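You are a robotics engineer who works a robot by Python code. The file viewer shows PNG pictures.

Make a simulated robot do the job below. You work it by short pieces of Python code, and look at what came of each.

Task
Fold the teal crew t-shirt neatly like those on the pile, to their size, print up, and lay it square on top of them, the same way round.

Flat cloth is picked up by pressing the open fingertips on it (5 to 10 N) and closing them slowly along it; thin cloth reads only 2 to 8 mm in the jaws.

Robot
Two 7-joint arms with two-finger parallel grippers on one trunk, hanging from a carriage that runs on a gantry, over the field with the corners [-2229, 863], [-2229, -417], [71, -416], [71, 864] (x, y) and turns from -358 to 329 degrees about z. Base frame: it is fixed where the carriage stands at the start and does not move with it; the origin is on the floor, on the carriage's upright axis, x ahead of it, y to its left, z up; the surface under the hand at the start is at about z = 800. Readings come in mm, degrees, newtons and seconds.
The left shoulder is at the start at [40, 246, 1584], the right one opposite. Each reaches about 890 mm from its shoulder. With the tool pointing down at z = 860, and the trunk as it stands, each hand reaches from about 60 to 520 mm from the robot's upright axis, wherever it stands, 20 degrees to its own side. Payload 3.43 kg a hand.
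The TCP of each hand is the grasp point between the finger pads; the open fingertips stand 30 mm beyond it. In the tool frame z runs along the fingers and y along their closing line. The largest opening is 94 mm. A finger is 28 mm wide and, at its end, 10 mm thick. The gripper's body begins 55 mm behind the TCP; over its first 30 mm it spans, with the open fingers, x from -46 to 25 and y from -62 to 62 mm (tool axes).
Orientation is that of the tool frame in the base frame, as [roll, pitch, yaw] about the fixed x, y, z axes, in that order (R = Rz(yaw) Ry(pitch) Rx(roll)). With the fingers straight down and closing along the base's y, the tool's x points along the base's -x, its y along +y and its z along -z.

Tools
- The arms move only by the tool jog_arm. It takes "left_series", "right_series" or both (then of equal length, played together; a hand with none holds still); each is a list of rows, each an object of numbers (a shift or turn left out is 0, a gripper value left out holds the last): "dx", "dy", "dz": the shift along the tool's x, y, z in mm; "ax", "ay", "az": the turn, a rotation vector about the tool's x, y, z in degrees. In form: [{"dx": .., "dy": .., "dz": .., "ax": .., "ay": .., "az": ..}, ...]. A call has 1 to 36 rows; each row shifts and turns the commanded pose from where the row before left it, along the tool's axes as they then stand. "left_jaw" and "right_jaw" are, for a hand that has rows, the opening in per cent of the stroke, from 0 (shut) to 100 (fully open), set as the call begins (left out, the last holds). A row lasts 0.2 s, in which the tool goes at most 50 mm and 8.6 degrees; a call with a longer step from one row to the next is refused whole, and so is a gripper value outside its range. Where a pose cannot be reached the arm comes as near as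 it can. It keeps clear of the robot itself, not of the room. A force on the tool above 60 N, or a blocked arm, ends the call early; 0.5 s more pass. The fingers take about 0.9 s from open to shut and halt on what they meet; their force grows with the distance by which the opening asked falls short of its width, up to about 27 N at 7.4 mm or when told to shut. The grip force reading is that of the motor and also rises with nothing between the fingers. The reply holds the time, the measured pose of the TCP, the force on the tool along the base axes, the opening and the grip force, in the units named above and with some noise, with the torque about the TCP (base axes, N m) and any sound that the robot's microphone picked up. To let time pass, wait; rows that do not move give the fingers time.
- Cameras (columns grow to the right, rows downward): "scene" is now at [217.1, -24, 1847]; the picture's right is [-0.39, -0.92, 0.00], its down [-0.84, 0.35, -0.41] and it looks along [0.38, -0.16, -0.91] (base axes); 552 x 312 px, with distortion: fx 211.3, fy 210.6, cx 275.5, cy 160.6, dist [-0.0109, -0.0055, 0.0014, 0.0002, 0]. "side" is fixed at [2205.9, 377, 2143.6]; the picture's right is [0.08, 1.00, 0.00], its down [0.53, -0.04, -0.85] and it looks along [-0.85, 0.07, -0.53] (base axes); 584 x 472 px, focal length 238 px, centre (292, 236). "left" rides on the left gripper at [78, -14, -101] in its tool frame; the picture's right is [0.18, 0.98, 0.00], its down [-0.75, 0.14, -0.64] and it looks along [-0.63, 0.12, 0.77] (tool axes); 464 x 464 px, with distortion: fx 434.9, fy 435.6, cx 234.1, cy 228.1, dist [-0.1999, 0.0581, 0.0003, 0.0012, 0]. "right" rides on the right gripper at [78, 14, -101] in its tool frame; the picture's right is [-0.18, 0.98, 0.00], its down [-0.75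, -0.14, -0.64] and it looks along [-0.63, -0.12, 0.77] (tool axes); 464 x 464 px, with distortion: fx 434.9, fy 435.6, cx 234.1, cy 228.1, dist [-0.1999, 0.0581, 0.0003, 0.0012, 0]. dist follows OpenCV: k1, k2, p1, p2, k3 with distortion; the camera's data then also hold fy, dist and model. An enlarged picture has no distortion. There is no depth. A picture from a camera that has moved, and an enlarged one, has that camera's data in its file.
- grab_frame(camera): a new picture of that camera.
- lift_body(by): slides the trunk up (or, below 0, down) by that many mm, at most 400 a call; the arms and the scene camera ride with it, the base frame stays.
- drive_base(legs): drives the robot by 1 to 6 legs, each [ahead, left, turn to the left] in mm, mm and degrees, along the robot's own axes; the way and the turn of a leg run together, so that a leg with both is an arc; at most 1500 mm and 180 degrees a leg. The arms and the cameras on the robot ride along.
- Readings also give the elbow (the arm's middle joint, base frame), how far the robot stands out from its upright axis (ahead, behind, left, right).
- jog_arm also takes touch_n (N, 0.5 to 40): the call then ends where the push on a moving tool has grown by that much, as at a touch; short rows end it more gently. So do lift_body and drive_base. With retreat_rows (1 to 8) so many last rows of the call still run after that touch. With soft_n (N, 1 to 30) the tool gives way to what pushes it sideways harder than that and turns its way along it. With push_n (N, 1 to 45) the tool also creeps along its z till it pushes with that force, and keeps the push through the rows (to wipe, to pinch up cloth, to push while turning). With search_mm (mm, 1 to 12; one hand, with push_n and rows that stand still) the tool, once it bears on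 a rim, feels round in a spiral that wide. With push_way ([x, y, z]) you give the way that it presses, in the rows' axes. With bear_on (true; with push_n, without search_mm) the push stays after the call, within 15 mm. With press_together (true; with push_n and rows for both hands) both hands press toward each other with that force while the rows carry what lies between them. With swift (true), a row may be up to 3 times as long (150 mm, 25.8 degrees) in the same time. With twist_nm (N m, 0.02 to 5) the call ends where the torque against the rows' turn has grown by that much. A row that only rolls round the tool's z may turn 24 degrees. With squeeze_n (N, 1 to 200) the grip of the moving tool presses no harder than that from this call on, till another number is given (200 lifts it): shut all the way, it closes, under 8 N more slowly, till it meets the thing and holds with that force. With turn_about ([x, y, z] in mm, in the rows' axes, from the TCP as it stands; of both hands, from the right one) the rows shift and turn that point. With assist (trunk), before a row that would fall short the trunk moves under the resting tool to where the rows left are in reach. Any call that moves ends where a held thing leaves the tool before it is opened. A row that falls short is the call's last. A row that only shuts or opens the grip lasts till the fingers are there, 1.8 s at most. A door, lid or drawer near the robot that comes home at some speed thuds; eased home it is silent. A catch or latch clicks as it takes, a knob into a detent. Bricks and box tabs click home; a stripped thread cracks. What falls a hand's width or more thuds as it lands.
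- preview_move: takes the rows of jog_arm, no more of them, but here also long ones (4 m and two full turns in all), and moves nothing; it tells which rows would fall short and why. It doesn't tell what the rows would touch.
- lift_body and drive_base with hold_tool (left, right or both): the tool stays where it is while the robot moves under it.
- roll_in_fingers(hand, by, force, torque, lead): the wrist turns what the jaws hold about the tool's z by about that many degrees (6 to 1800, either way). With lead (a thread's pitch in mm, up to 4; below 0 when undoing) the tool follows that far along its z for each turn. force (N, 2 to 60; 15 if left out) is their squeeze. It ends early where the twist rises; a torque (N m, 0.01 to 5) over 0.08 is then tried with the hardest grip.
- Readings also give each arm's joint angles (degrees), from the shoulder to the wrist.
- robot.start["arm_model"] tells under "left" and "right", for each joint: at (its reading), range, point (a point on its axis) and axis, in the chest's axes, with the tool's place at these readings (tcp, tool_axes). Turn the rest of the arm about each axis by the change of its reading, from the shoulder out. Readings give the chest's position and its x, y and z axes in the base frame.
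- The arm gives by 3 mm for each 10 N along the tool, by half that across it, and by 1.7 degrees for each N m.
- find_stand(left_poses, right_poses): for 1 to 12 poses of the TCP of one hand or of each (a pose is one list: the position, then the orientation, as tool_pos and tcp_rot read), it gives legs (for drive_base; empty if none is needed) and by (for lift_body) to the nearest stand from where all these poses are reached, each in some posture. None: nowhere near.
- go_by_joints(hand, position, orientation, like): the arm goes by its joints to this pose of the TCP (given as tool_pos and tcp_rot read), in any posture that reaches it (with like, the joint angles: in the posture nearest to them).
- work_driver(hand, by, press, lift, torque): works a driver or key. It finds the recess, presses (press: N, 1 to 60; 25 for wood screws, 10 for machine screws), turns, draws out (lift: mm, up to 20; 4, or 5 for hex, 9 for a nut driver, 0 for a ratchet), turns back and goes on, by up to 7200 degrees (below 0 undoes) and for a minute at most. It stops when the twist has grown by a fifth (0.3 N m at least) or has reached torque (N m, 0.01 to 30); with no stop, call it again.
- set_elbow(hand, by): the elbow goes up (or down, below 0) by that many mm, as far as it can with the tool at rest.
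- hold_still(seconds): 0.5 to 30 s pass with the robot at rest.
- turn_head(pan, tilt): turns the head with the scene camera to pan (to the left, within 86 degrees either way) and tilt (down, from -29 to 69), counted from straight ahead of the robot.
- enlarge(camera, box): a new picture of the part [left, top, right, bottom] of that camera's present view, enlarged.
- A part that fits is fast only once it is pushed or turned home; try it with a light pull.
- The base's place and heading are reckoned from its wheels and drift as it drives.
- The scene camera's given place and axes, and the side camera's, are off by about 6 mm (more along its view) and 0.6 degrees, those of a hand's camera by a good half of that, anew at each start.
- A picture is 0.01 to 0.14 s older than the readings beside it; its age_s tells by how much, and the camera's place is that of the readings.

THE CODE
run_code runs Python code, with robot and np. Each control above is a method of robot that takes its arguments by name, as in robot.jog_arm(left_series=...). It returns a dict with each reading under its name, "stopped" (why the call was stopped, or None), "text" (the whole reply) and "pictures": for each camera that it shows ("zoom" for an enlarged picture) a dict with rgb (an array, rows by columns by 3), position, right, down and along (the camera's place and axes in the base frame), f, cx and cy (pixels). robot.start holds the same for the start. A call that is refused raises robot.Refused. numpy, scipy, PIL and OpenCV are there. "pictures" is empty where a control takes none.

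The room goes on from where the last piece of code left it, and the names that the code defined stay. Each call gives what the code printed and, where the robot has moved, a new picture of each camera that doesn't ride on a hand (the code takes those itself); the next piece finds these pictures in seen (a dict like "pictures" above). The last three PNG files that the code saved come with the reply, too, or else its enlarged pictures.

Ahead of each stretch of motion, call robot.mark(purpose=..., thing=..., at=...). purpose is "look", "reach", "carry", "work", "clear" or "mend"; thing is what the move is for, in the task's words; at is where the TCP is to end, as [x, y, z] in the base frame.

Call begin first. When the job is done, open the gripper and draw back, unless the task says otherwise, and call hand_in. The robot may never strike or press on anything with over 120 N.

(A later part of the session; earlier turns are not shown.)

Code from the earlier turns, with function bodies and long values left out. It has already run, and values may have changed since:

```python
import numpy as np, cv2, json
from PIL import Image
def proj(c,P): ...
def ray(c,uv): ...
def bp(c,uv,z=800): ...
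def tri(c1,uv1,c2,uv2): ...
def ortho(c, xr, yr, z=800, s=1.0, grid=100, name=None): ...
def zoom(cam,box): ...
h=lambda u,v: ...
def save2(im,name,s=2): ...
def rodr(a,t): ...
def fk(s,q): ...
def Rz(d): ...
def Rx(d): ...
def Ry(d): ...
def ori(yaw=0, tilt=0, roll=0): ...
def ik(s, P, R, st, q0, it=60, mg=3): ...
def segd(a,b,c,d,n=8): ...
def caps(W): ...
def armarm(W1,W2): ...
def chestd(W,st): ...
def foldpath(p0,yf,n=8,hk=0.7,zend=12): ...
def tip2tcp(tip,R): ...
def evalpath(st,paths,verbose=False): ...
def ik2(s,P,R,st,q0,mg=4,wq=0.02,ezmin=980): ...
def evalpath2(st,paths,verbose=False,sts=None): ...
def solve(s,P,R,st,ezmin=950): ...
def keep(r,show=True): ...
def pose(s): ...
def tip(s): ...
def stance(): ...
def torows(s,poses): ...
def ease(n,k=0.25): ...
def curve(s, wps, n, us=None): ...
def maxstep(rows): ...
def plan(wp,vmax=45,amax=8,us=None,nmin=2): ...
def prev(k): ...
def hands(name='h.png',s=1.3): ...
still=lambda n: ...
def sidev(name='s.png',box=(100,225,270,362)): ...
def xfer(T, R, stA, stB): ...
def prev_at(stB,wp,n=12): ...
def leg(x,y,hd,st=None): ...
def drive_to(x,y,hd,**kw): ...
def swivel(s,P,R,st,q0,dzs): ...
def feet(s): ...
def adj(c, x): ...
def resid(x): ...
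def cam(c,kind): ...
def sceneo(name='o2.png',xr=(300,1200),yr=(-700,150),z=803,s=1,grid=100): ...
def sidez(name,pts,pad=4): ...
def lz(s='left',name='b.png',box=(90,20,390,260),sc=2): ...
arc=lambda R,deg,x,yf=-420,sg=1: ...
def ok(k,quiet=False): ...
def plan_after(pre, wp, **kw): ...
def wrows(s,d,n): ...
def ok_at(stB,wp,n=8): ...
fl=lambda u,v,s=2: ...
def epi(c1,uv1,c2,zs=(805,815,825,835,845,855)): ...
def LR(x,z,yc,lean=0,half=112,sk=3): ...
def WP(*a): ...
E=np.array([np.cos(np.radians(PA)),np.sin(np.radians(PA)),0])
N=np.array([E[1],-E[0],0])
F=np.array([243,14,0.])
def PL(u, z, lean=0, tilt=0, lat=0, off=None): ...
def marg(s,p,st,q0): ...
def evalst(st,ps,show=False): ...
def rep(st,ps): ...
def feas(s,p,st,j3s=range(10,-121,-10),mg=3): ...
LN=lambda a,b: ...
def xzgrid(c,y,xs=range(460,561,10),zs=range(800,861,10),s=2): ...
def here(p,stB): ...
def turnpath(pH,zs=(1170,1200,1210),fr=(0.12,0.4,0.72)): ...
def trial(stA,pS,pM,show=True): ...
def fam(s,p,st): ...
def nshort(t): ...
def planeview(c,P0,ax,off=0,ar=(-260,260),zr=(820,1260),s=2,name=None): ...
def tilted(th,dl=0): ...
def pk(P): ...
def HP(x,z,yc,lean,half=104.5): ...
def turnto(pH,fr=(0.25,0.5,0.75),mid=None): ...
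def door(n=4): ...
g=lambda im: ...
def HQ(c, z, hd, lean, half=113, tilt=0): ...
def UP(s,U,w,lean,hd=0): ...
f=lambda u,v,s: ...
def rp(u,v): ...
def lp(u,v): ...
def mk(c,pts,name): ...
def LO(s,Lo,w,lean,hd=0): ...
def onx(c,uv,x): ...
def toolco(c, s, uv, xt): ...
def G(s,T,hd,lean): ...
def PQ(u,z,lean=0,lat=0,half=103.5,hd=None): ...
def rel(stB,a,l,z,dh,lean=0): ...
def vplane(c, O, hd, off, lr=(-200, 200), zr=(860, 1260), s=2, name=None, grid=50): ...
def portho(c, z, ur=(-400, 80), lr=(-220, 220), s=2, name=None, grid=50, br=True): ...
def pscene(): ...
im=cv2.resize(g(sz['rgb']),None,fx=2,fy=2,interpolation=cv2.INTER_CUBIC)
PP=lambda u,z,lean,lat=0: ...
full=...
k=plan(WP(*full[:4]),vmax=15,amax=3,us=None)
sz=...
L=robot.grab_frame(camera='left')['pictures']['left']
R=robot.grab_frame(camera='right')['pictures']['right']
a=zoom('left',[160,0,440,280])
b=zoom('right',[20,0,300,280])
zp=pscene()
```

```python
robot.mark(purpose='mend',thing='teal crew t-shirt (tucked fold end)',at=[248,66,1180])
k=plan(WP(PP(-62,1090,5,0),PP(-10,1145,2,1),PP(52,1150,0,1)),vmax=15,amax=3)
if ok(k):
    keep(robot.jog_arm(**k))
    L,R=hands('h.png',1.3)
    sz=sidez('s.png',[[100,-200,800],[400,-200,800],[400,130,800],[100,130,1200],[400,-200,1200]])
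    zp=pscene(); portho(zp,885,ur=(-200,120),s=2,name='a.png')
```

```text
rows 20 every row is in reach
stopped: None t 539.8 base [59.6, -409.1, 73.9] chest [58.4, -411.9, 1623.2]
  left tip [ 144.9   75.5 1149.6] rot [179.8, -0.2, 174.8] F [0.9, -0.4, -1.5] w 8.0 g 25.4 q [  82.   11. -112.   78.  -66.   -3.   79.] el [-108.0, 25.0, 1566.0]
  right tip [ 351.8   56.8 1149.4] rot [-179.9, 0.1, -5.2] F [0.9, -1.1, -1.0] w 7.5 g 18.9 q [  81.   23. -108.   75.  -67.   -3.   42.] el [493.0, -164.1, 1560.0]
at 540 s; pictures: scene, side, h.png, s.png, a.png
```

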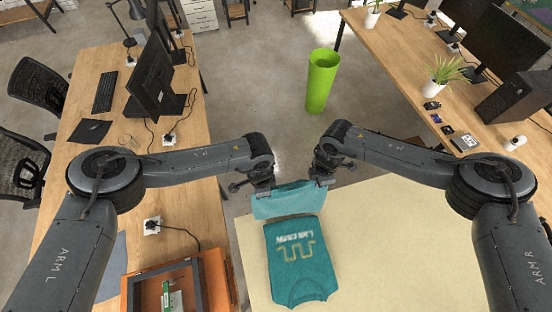

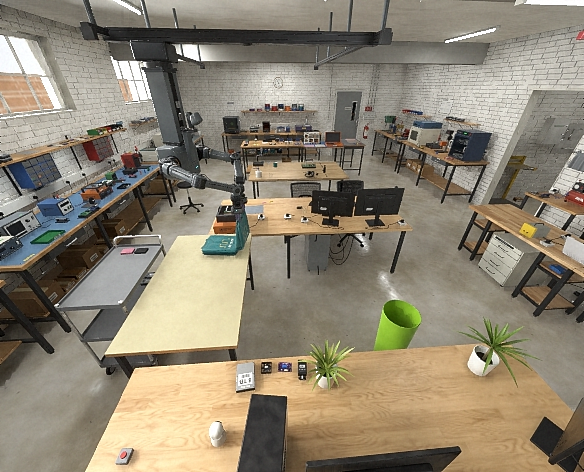

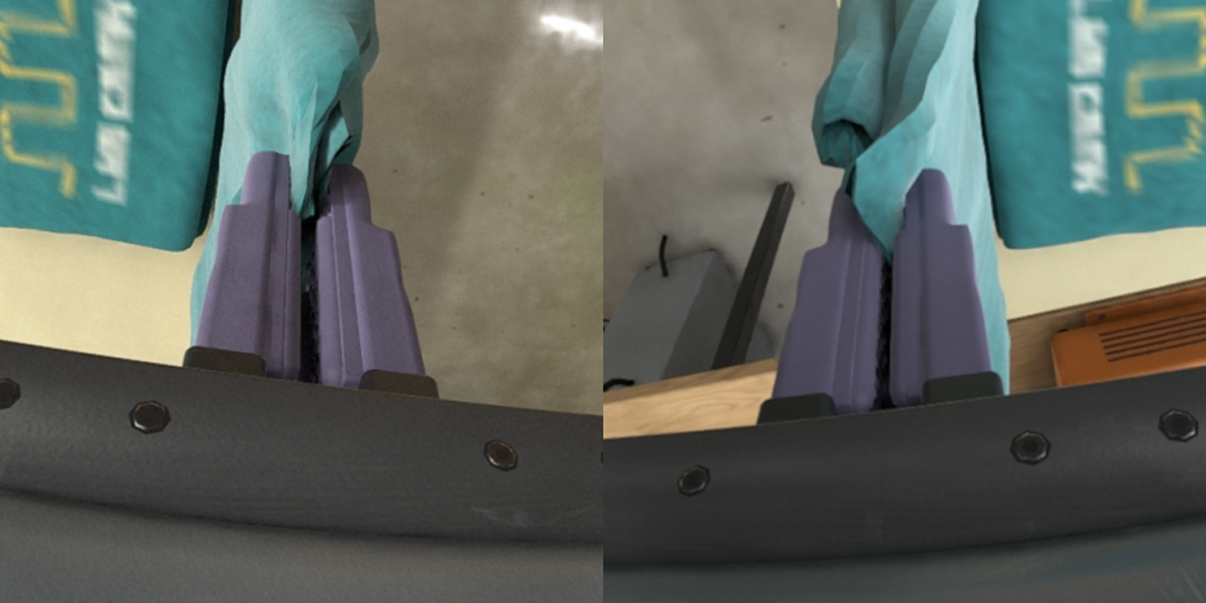

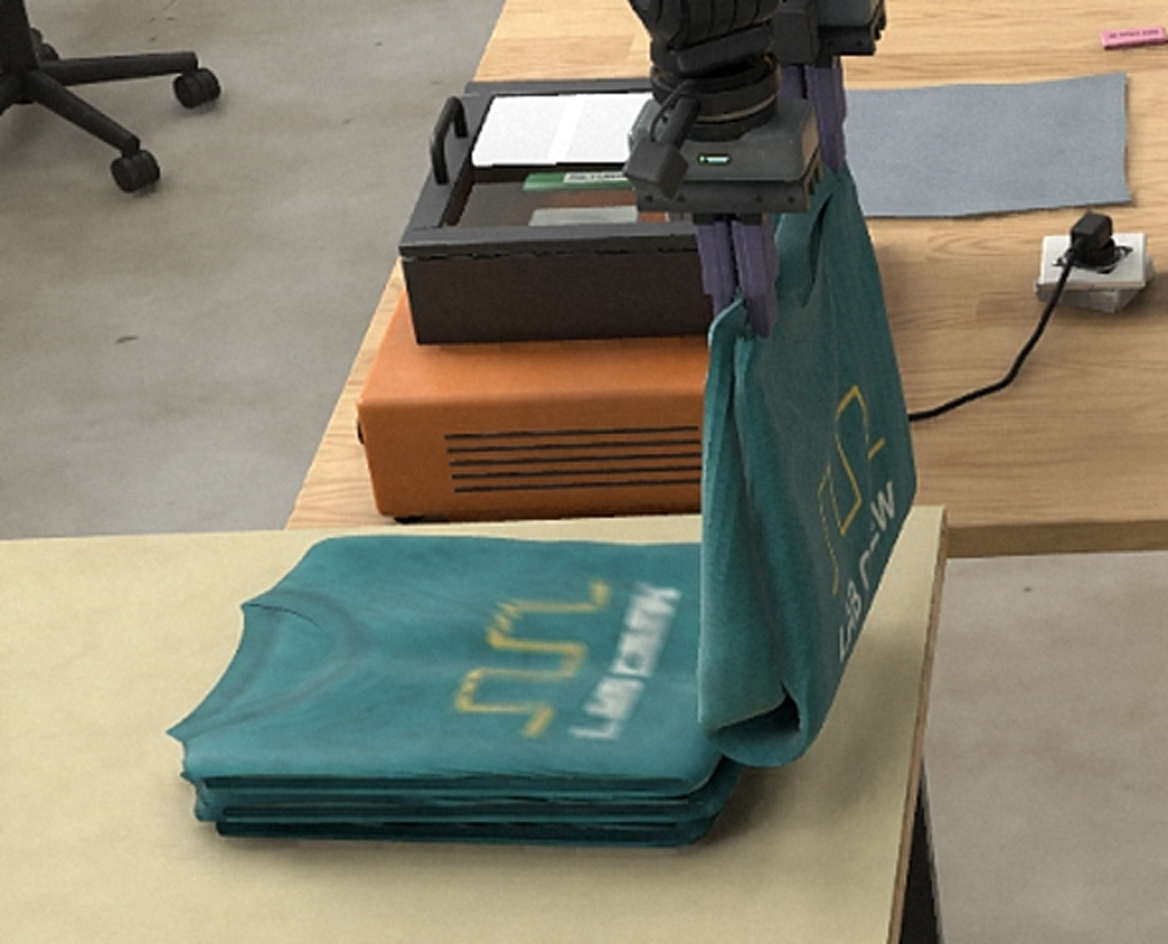

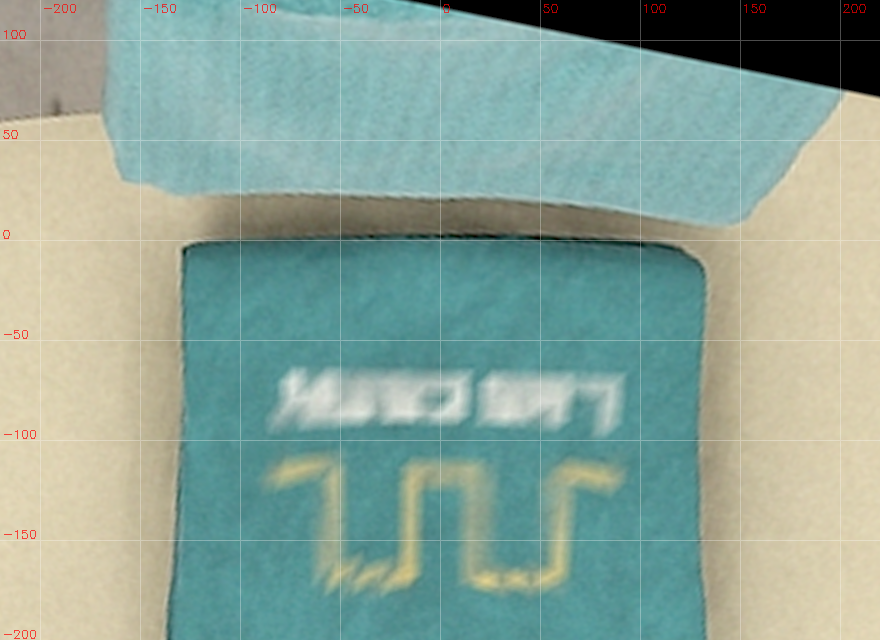

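```python
robot.mark(purpose='carry',thing='teal crew t-shirt (folded)',at=[225,-228,907])
full=[PP(70,1112,0,2),PP(56,1080,0,2),PP(0,1075,3,2),PP(-60,1056,8,2),PP(-120,1017,13,1),PP(-172,963,18,1),PP(-212,913,22,0),PP(-235,884,24,0)]
ok(plan(WP(*full),vmax=16,amax=3))
k=plan(WP(*full[:5]),vmax=15,amax=3)
if ok(k):
    keep(robot.jog_arm(**k))
    L,R=hands('h.png',1.3)
    sz=sidez('s.png',[[100,-380,800],[400,-380,800],[400,100,800],[100,100,1100],[400,-380,1100]])
```

```text
rows 36 every row is in reach
rows 32 every row is in reach
stopped: None t 547.3 base [59.6, -409.1, 73.9] chest [58.3, -411.8, 1623.1]
  left tip [ 132.2  -97.4 1017.5] rot [167.2, 0.2, 175.1] F [-0.2, 0.0, -0.6] w 8.0 g 25.2 q [  64.    4. -122.   91.  -58.  -39.   98.] el [-82.0, -20.0, 1458.0]
  right tip [ 337.6 -114.6 1016.9] rot [-167.1, 0.0, -5.2] F [1.4, 0.6, -1.3] w 7.5 g 19.1 q [  63.   39. -120.  102.  -35.  -38.   40.] el [558.0, -260.0, 1483.0]
at 547 s; pictures: scene, side, h.png, s.png
```

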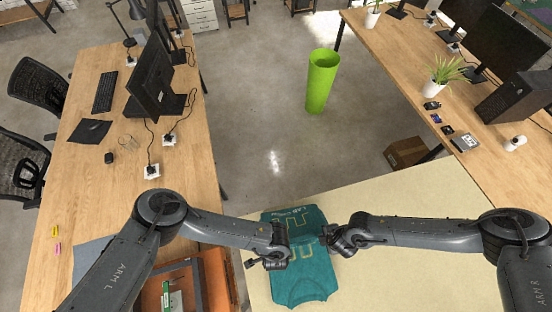

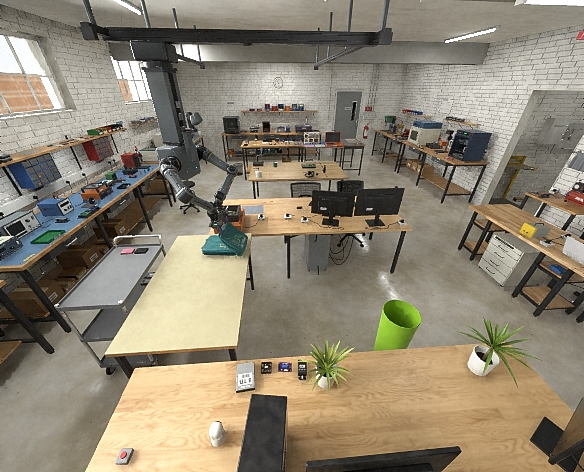

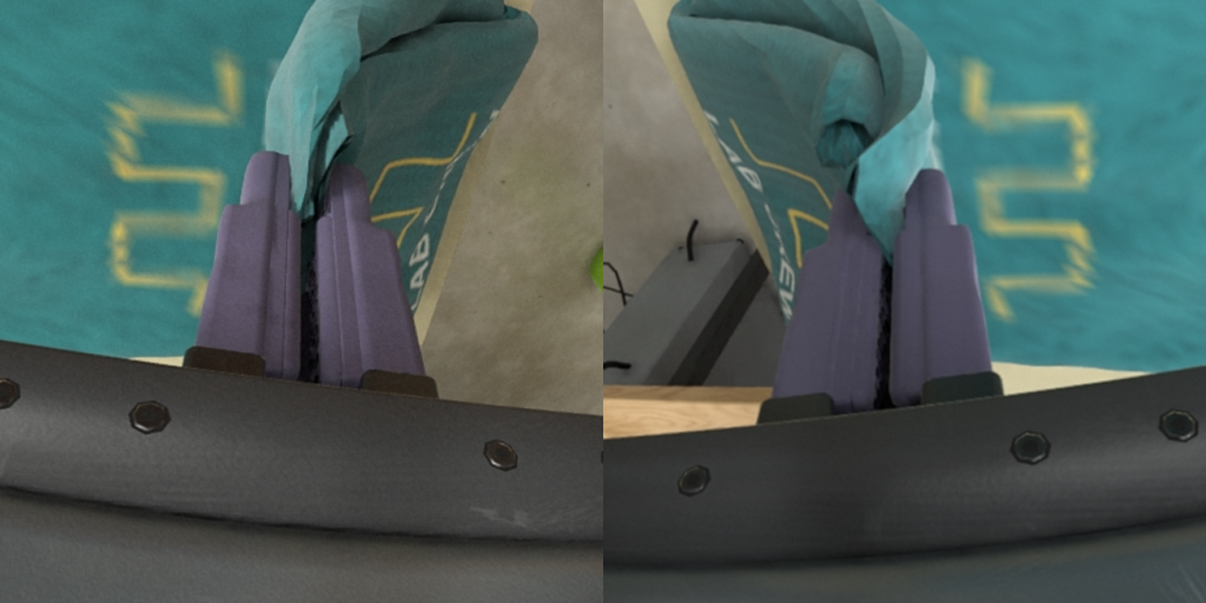

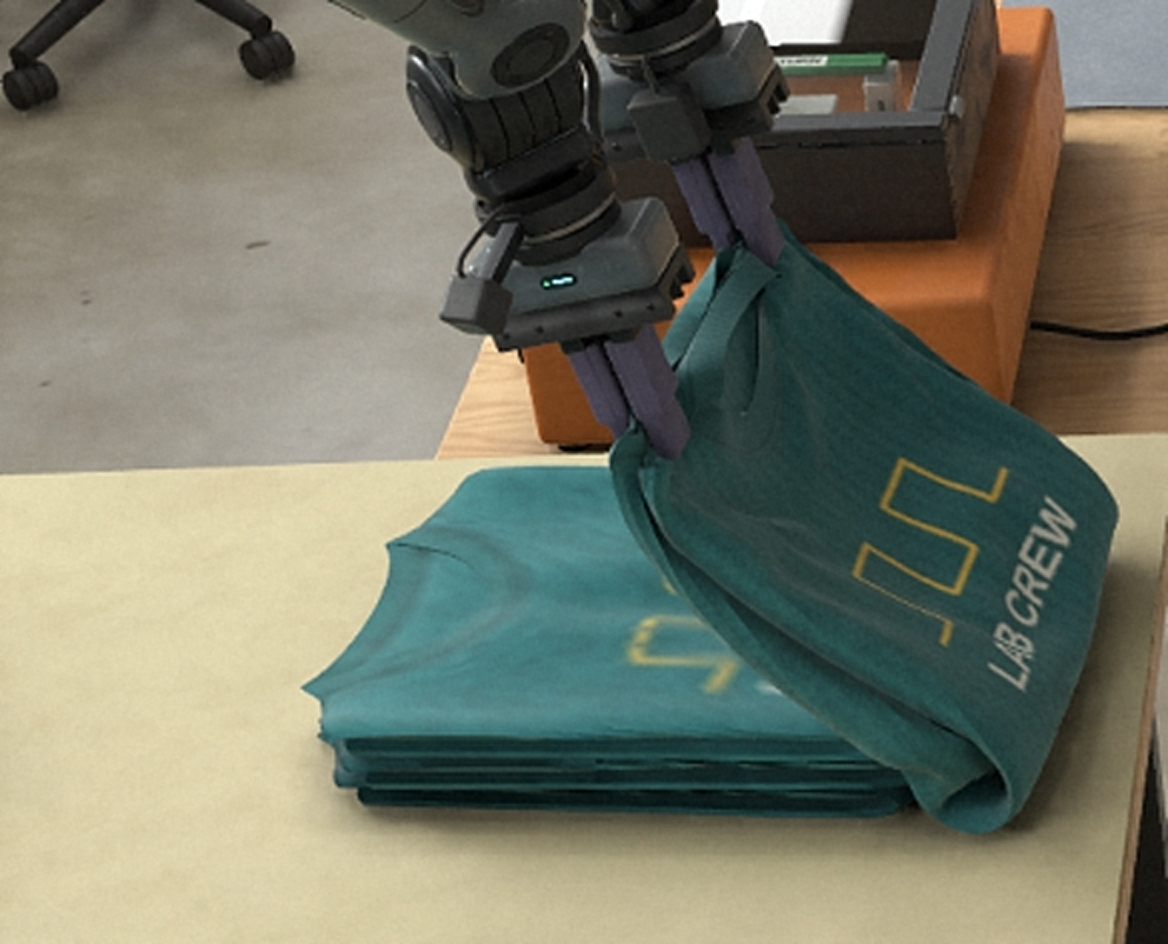

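```python
k=plan(WP(PP(-172,963,18,1),PP(-210,914,22,0),PP(-232,886,24,0)),vmax=12,amax=3)
if ok(k):
    keep(robot.jog_arm(**k))
    L,R=hands('h.png',1.3)
    sz=sidez('s.png',[[100,-380,800],[400,-380,800],[400,100,800],[100,100,950],[400,-380,950]])
    zp=pscene(); portho(zp,868,s=2,name='a.png')
```

```text
rows 19 every row is in reach
stopped: None t 552.3 base [59.6, -409.1, 73.9] chest [58.4, -411.7, 1623.5]
  left tip [ 121.8 -208.7  886. ] rot [155.7, 0.2, 175.1] F [0.5, 1.6, -1.2] w 8.0 g 25.3 q [  37.   -5. -131.   68.  -35.  -61.   83.] el [-66.0, -141.0, 1344.0]
  right tip [ 327.6 -226.2  886.5] rot [-155.8, -0.2, -5.0] F [-0.8, 0.5, 0.4] w 7.5 g 19.2 q [  34.   38. -124.   86.   18.  -43.    3.] el [526.0, -356.0, 1378.0]
at 553 s; pictures: scene, side, h.png, s.png, a.png
```

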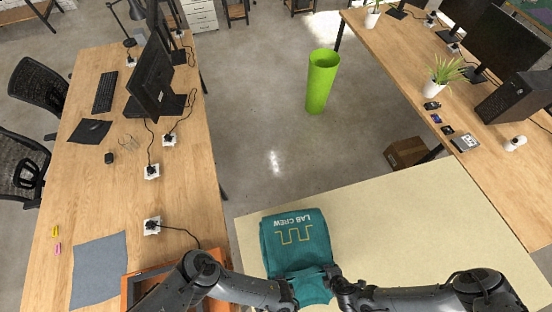

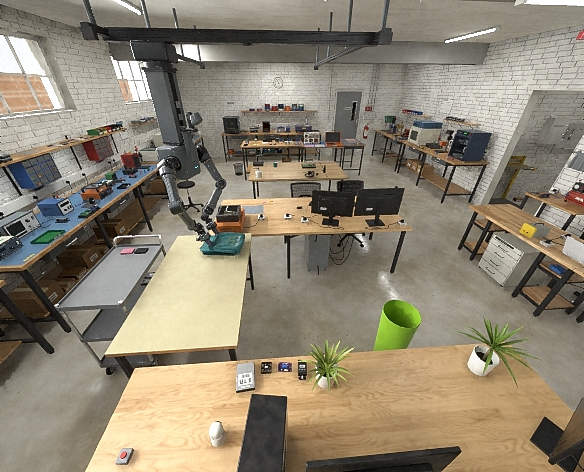

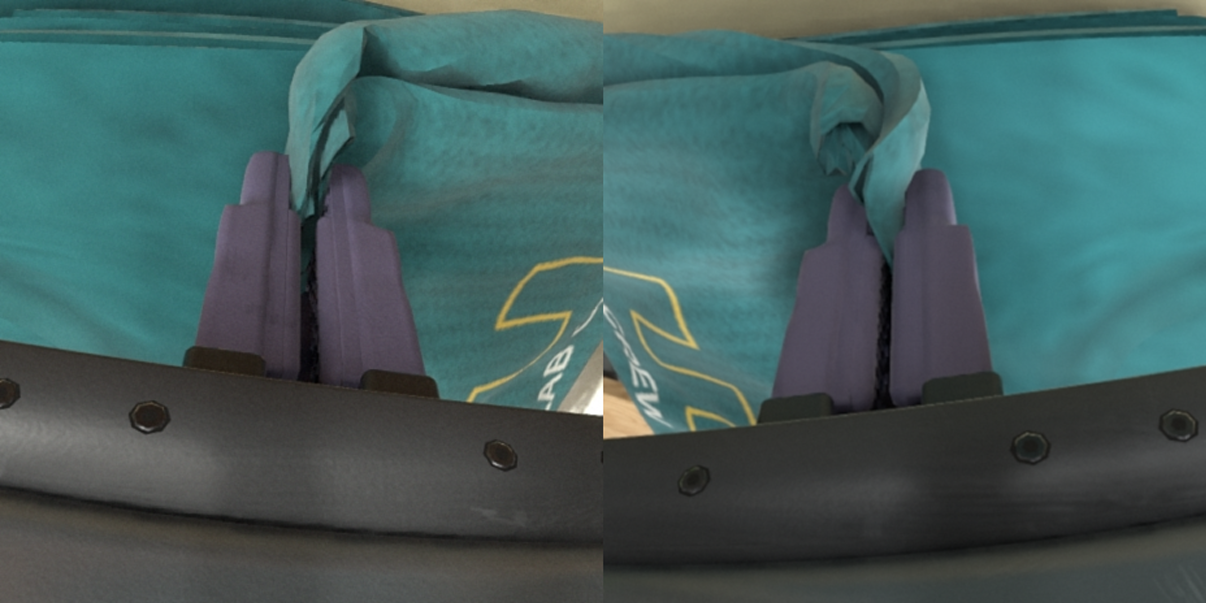

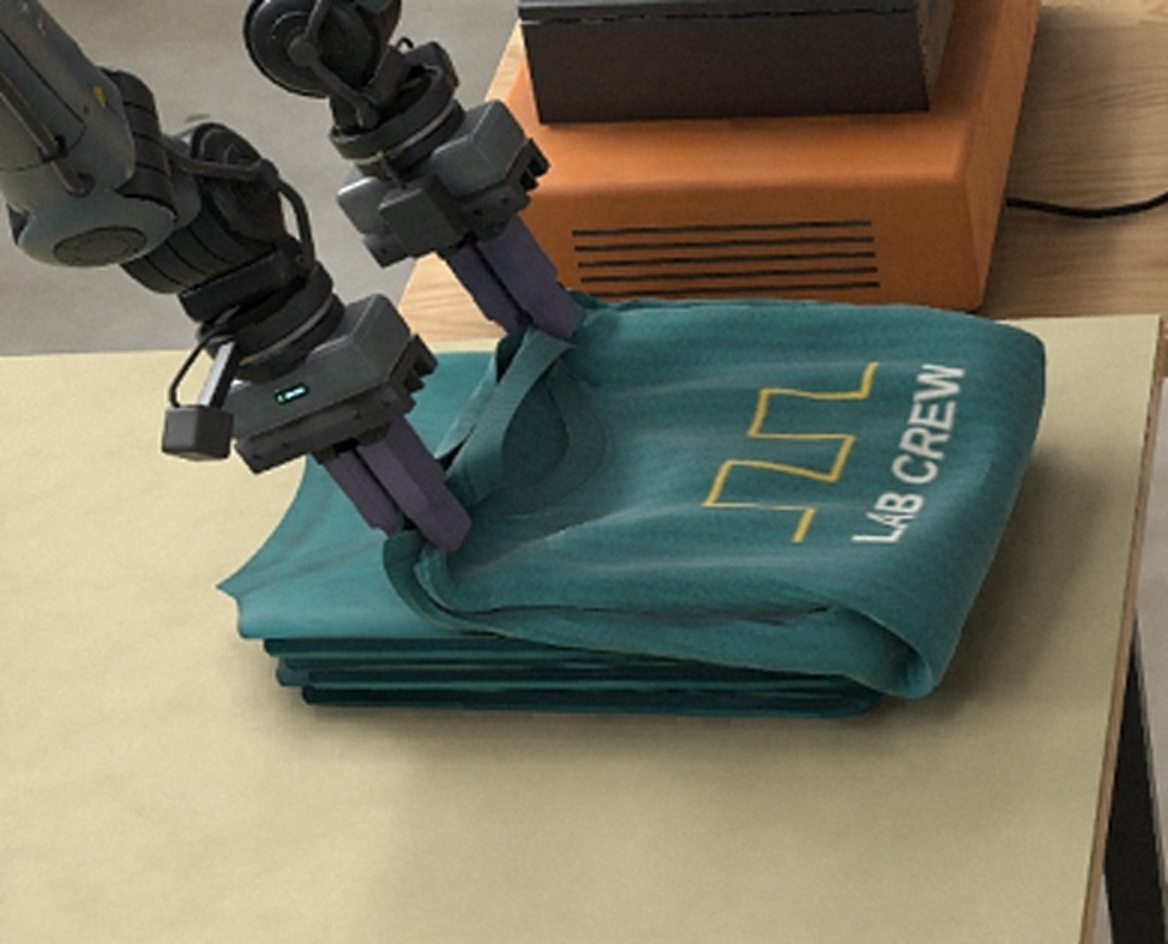

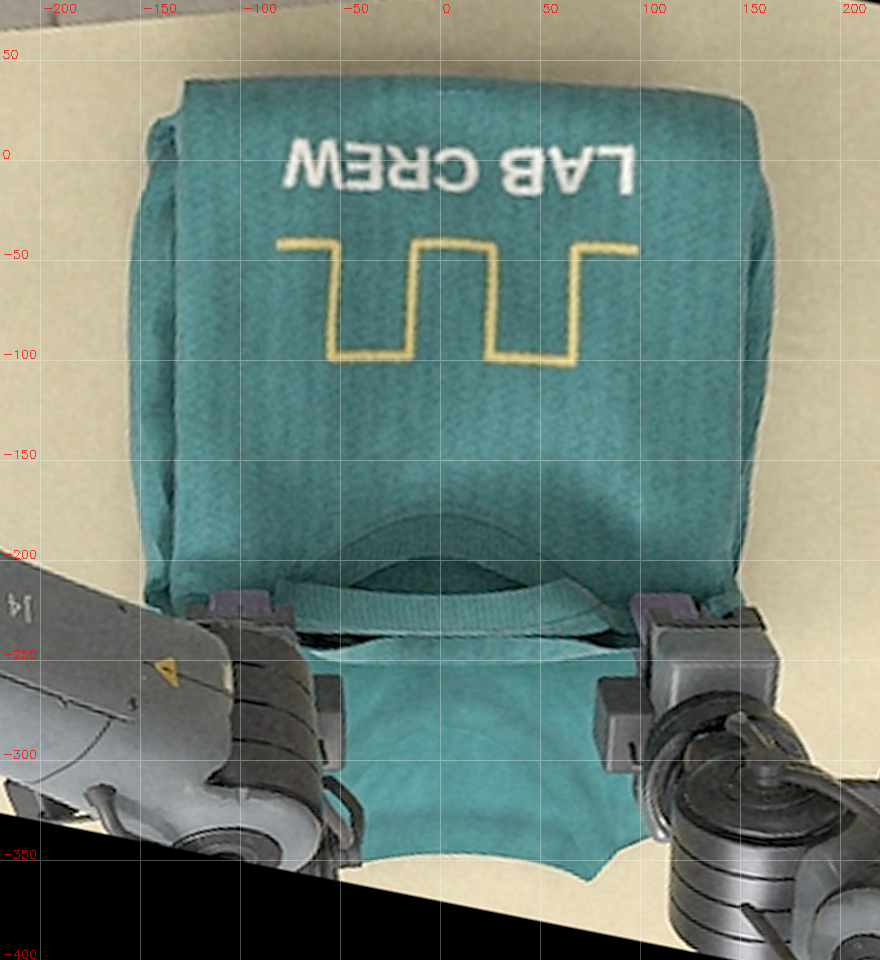

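```python
robot.mark(purpose='carry',thing='teal crew t-shirt (folded)',at=[220,-237,897])
k=plan(WP(PP(-239,870,27,-4)),vmax=7,amax=2)
if ok(k):
    keep(robot.jog_arm(**k))
    robot.mark(purpose='clear',thing='teal crew t-shirt (collar end)',at=[214,-305,935])
    k=plan_after({'left':still(3),'right':still(3)},WP(PP(-270,869,22,-4),PP(-305,872,12,-4),PP(-318,905,4,-4)),vmax=11,amax=3)
    if ok(k):
        keep(robot.jog_arm(**k,left_jaw=32,right_jaw=32,squeeze_n=200))
        L,R=hands('h.png',1.3)
        sz=sidez('s.png',[[100,-380,800],[400,-380,800],[400,100,800],[100,100,950],[400,-380,950]])
        zp=pscene(); portho(zp,868,s=2,name='a.png')
```

```text
rows 4 every row is in reach
stopped: None t 554.6 base [59.6, -409.0, 73.9] chest [58.8, -411.4, 1624.1]
  left tip [ 118.8 -213.9  871.6] rot [152.7, 0.1, 174.8] F [3.6, 1.8, 4.8] w 8.3 g 26.1 q [  34.   -6. -133.   63.  -29.  -64.   79.] el [-66.0, -159.0, 1334.0]
  right tip [ 324.3 -230.7  872.9] rot [-152.6, 0.0, -4.9] F [2.5, 0.4, 9.0] w 7.8 g 21.1 q [  29.   36. -122.   81.   26.  -41.   -2.] el [512.0, -371.0, 1362.0]
rows 16 every row is in reach
stopped: None t 560.1 base [59.6, -409.1, 73.9] chest [58.4, -411.8, 1624.0]
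  left tip [ 108.2 -295.   904.2] rot [176.5, -0.4, 175.2] F [0.6, -1.4, -1.3] w 30.3 g 0.0 q [  34.    2. -118.   77.  -44.  -52.   80.] el [-106.0, -139.0, 1333.0]
  right tip [ 315.5 -313.7  903. ] rot [-176.2, 0.3, -4.8] F [0.5, -0.2, -1.2] w 29.8 g 0.1 q [  30.   45. -110.   96.  -16.  -44.   15.] el [548.0, -384.0, 1392.0]
at 560 s; pictures: scene, side, h.png, s.png, a.png
```

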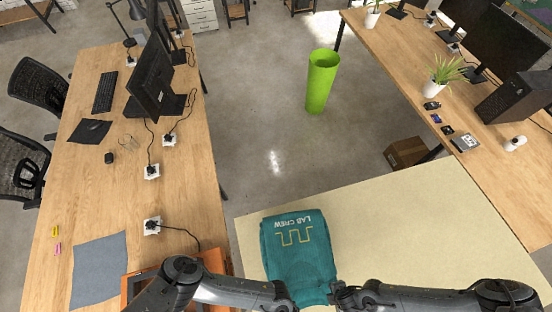

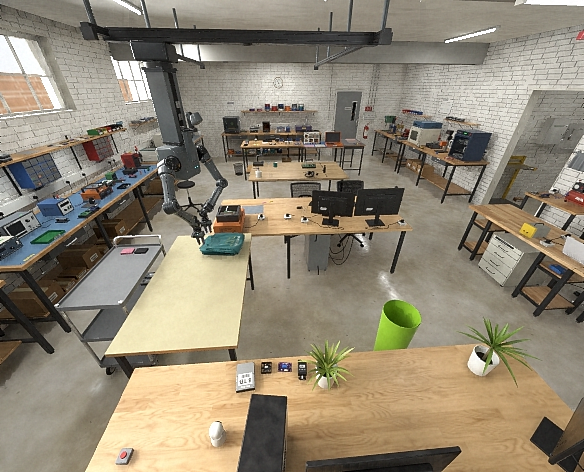

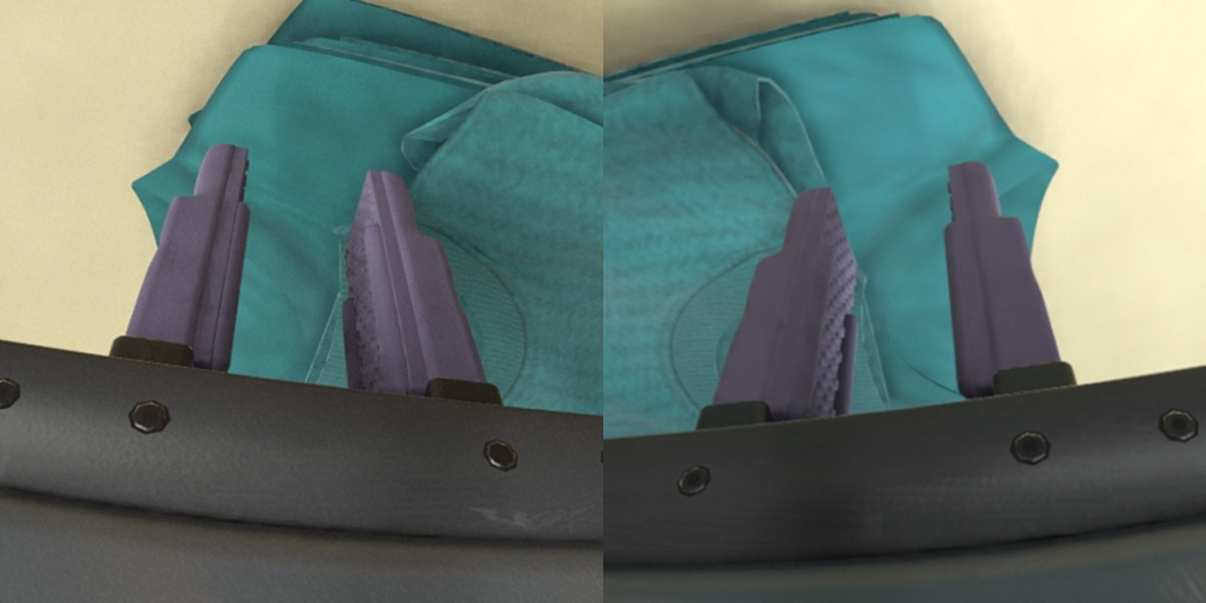

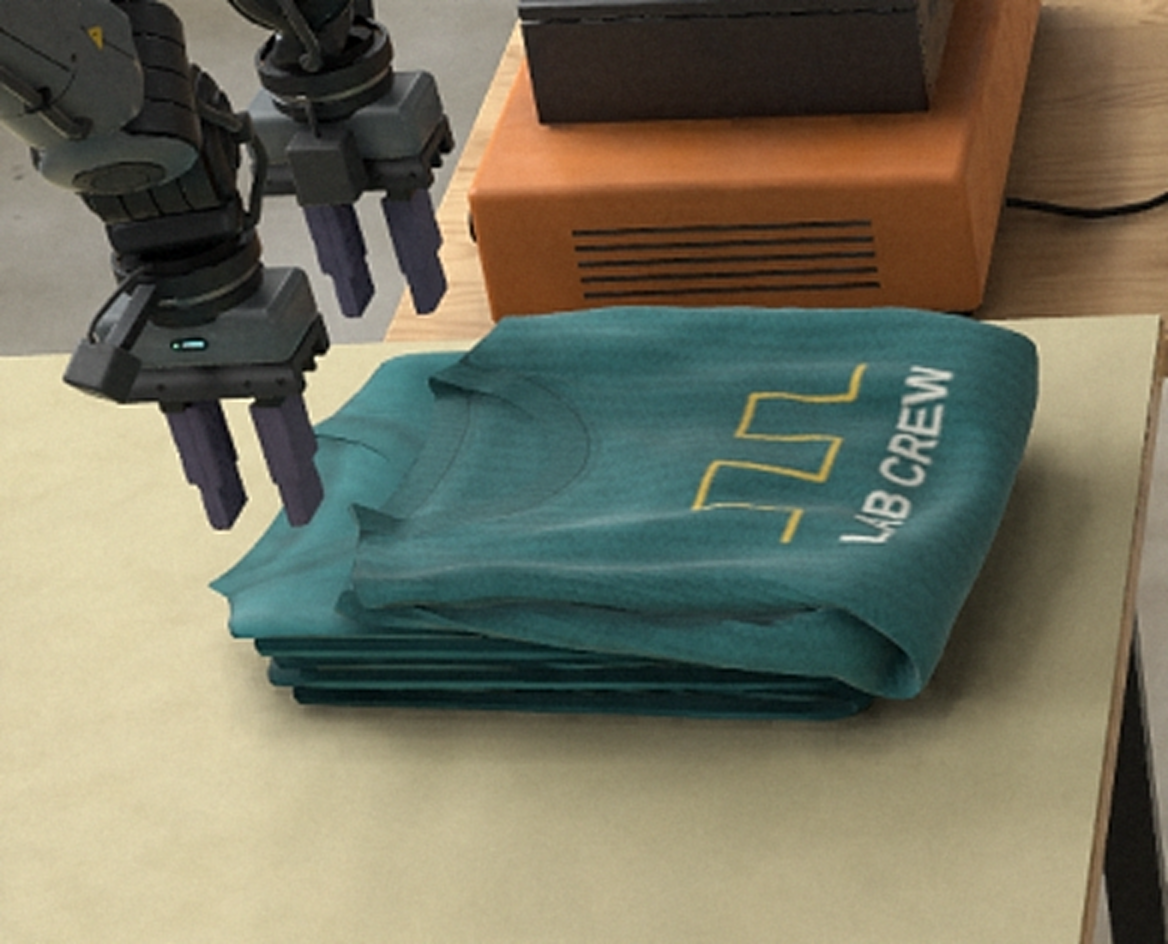

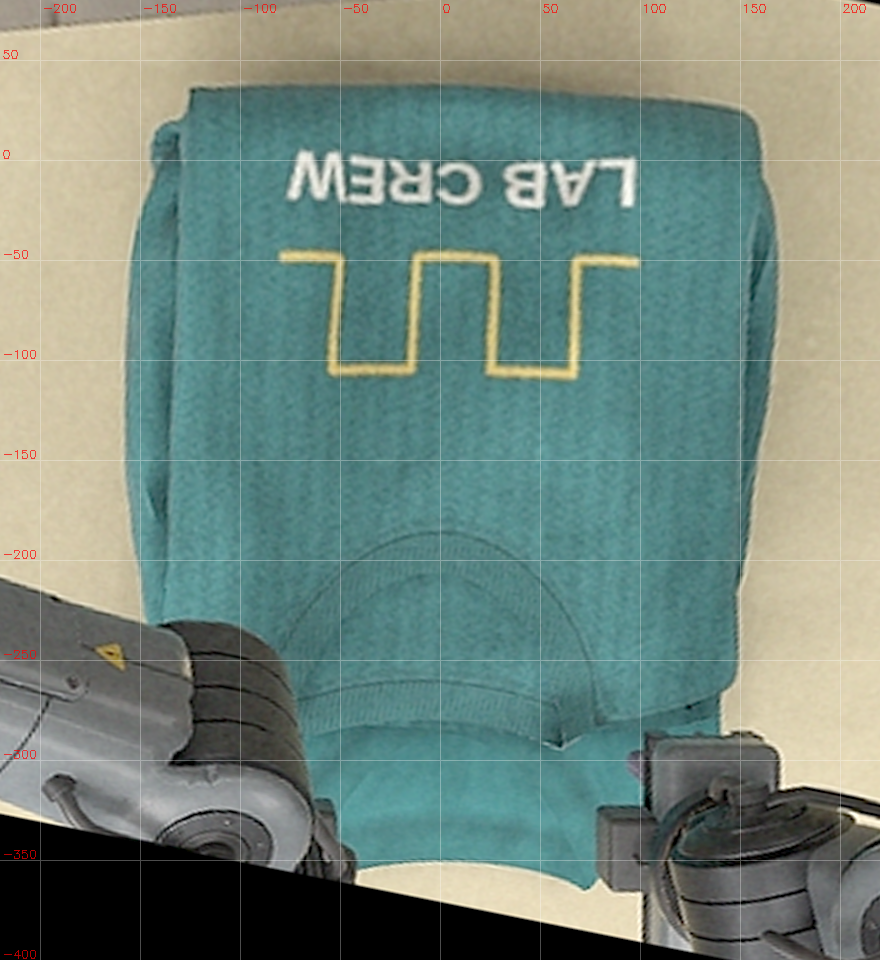

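```python
a=portho(sz,848,s=1.5); b=portho(zp,848,s=1.5)
Image.fromarray(np.hstack([a,b])).save('a.png')
Image.fromarray(np.hstack([portho(L,848,ur=(-400,-200),lr=(-190,0),s=3,grid=20),portho(R,848,ur=(-400,-200),lr=(0,190),s=3,grid=20)])).save('b.png')
Image.fromarray(np.hstack([portho(L,868,ur=(-400,-200),lr=(-190,0),s=3,grid=20),portho(R,868,ur=(-400,-200),lr=(0,190),s=3,grid=20)])).save('c.png')
def uv_(P): d=np.asarray(P)-F; return np.round([d@E,d@N,P[2]],1)
print(uv_(zp['position']))
```

```text
[-208.  -100.6 1889.7]
at 560 s; pictures: a.png, b.png, c.png
```

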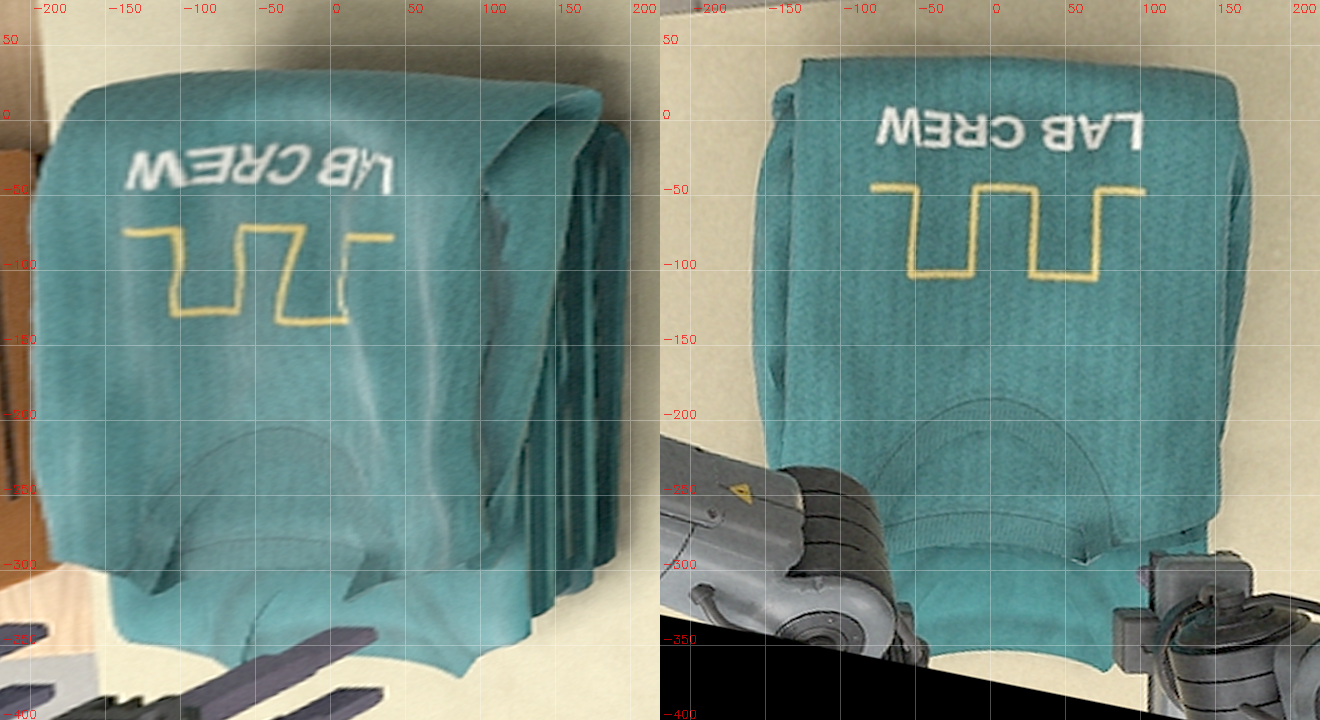

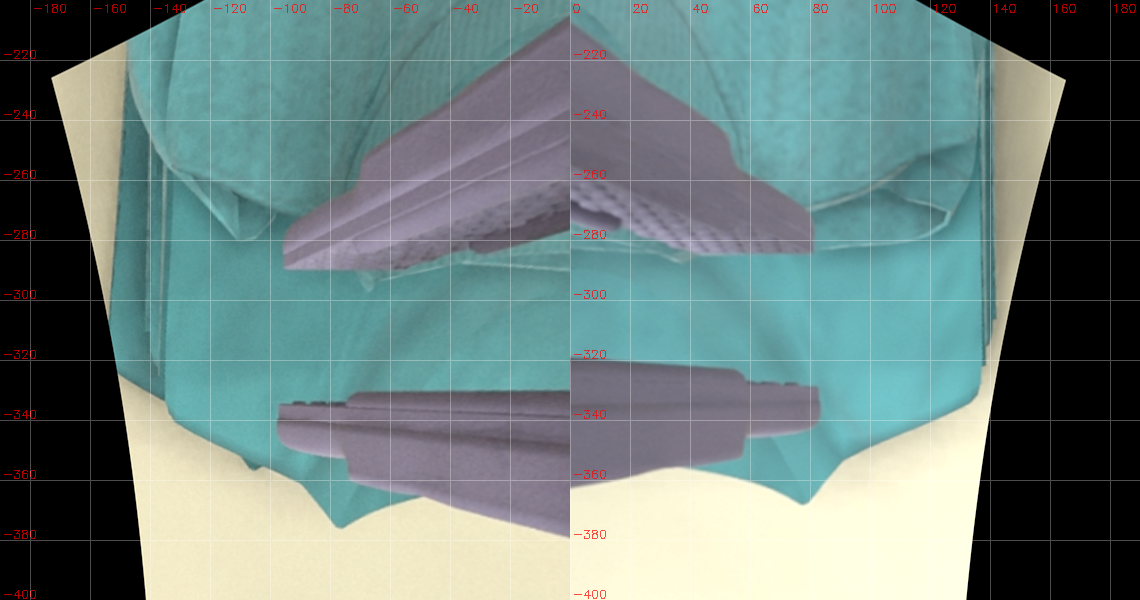

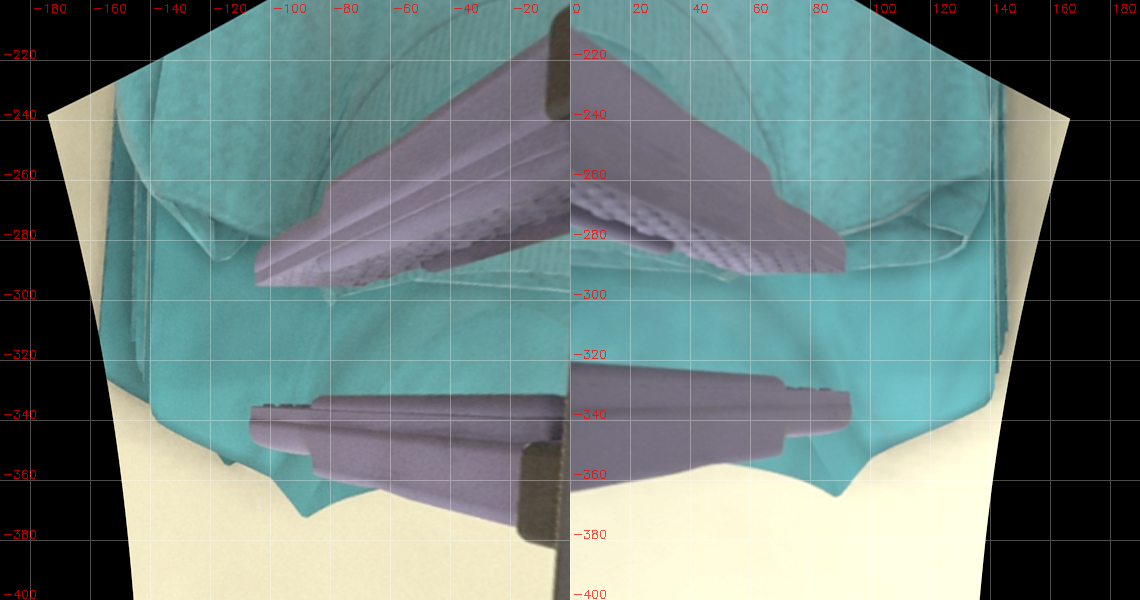

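```python
PH=lambda u,z,lean=0,lat=0,half=99:PQ(u,z,lean,lat=lat,half=half,hd=85.0)
robot.mark(purpose='reach',thing='teal crew t-shirt (shoulders of the upper half)',at=[224,-232,890])
ok(plan(WP(PH(-275,898,2,-1),PH(-247,866,0,1),PH(-280,890),PH(-325,875),PH(-327,858)),vmax=12,amax=3))
k=plan(WP(PH(-272,899,2,-1),PH(-250,885,0,1),PH(-247,866,0,1)),vmax=15,amax=3)
if ok(k):
    keep(robot.jog_arm(**k,left_jaw=34,right_jaw=34,squeeze_n=200))
    keep(robot.jog_arm(left_series=still(6),right_series=still(6),push_n=5))
    L,R=hands('h.png',1.3)
```

```text
rows 29 every row is in reach
rows 8 every row is in reach
stopped: None t 562.8 base [59.6, -409.0, 73.9] chest [58.5, -411.6, 1624.5]
  left tip [ 126.1 -223.4  866.9] rot [179.7, 0.1, 175.2] F [-1.4, -0.2, 5.6] w 29.8 g 0.2 q [  36.    0. -117.   62.  -40.  -36.   70.] el [-91.0, -131.0, 1342.0]
  right tip [ 323.2 -240.3  867.4] rot [179.8, -0.2, -4.9] F [1.4, 0.3, 4.4] w 29.9 g 1.1 q [  32.   35. -102.   79.  -31.  -35.   18.] el [509.0, -343.0, 1370.0]
stopped: None t 564.7 base [59.6, -409.1, 73.9] chest [58.5, -411.8, 1624.4]
  left tip [ 126.2 -223.2  867.1] rot [-180.0, -0.1, 175.1] F [-0.5, -0.6, 4.3] w 31.6 g 0.0 q [  36.    0. -116.   62.  -41.  -36.   70.] el [-90.0, -131.0, 1343.0]
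  right tip [ 323.1 -241.   867.5] rot [179.9, -0.3, -5.0] F [1.0, -0.4, 3.2] w 31.6 g 0.0 q [  32.   35. -102.   79.  -31.  -35.   18.] el [509.0, -343.0, 1370.0]
at 565 s; pictures: scene, side, h.png
```

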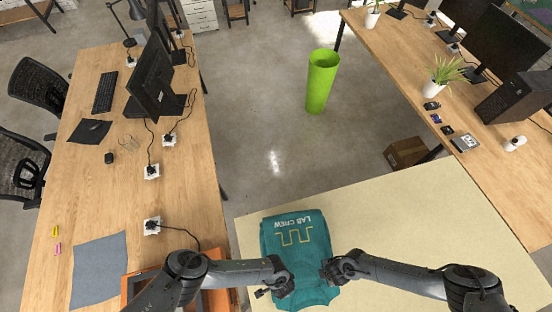

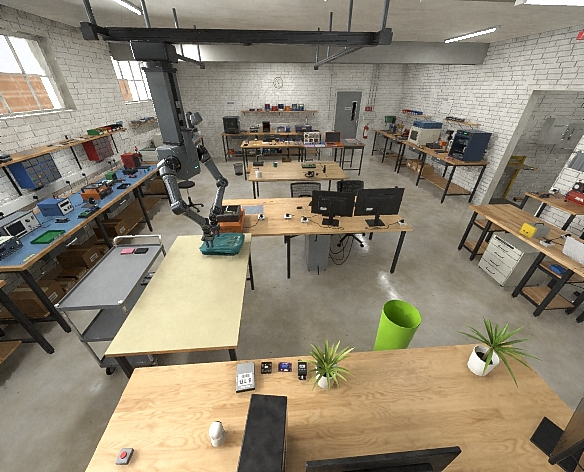

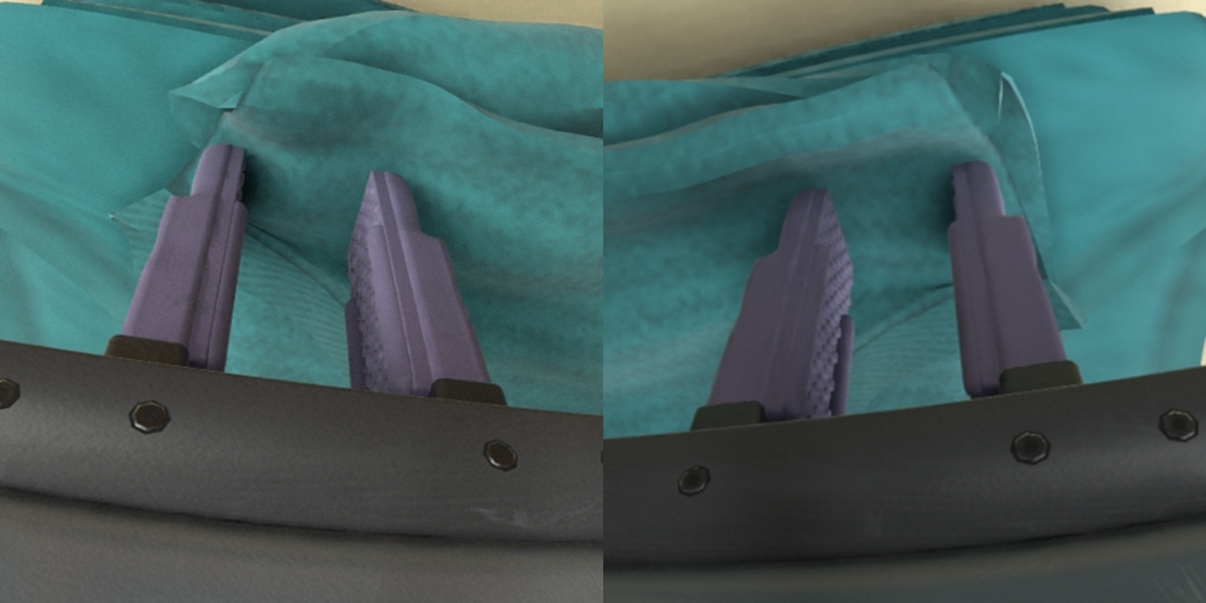

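```python
keep(robot.jog_arm(left_series=still(10),right_series=still(10),left_jaw=0,right_jaw=0,squeeze_n=7,push_n=5))
robot.mark(purpose='work',thing='teal crew t-shirt (draw the upper half to length)',at=[217,-310,905])
k=plan_after({'left':wrows('left',[0,0,8],2),'right':wrows('right',[0,0,8],2)},WP(PH(-258,892,0,1)),vmax=8,amax=3)
if ok(k):
    keep(robot.jog_arm(**k,squeeze_n=20))
    L,R=hands('h.png',1.3)
    sz=sidez('s.png',[[100,-380,800],[400,-380,800],[400,100,800],[100,100,950],[400,-380,950]])
```

```text
stopped: None t 569.4 base [59.6, -409.1, 73.9] chest [58.5, -411.6, 1624.6]
  left tip [ 126.8 -222.6  867. ] rot [180.0, 0.1, 175.3] F [-0.7, -0.2, 6.4] w 10.9 g 5.0 q [  36.    0. -116.   62.  -40.  -36.   69.] el [-91.0, -131.0, 1342.0]
  right tip [ 322.8 -239.4  867.1] rot [179.9, -0.2, -5.0] F [0.8, 3.1, 4.9] w 0.0 g 11.3 q [  32.   35. -102.   79.  -31.  -35.   18.] el [509.0, -343.0, 1369.0]
rows 6 every row is in reach
stopped: None t 571.7 base [59.6, -409.1, 73.9] chest [58.4, -411.8, 1624.4]
  left tip [ 123.6 -235.3  889.6] rot [-179.7, 0.1, 174.8] F [-0.6, 0.5, -1.7] w 4.8 g 15.4 q [  37.    3. -115.   70.  -44.  -40.   72.] el [-103.0, -122.0, 1345.0]
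  right tip [ 322.1 -253.4  889.8] rot [179.8, 0.3, -5.0] F [0.1, 0.6, -0.5] w 0.0 g 11.2 q [  32.   39. -101.   86.  -32.  -38.   20.] el [526.0, -354.0, 1380.0]
at 574 s; pictures: scene, side, h.png, s.png
```

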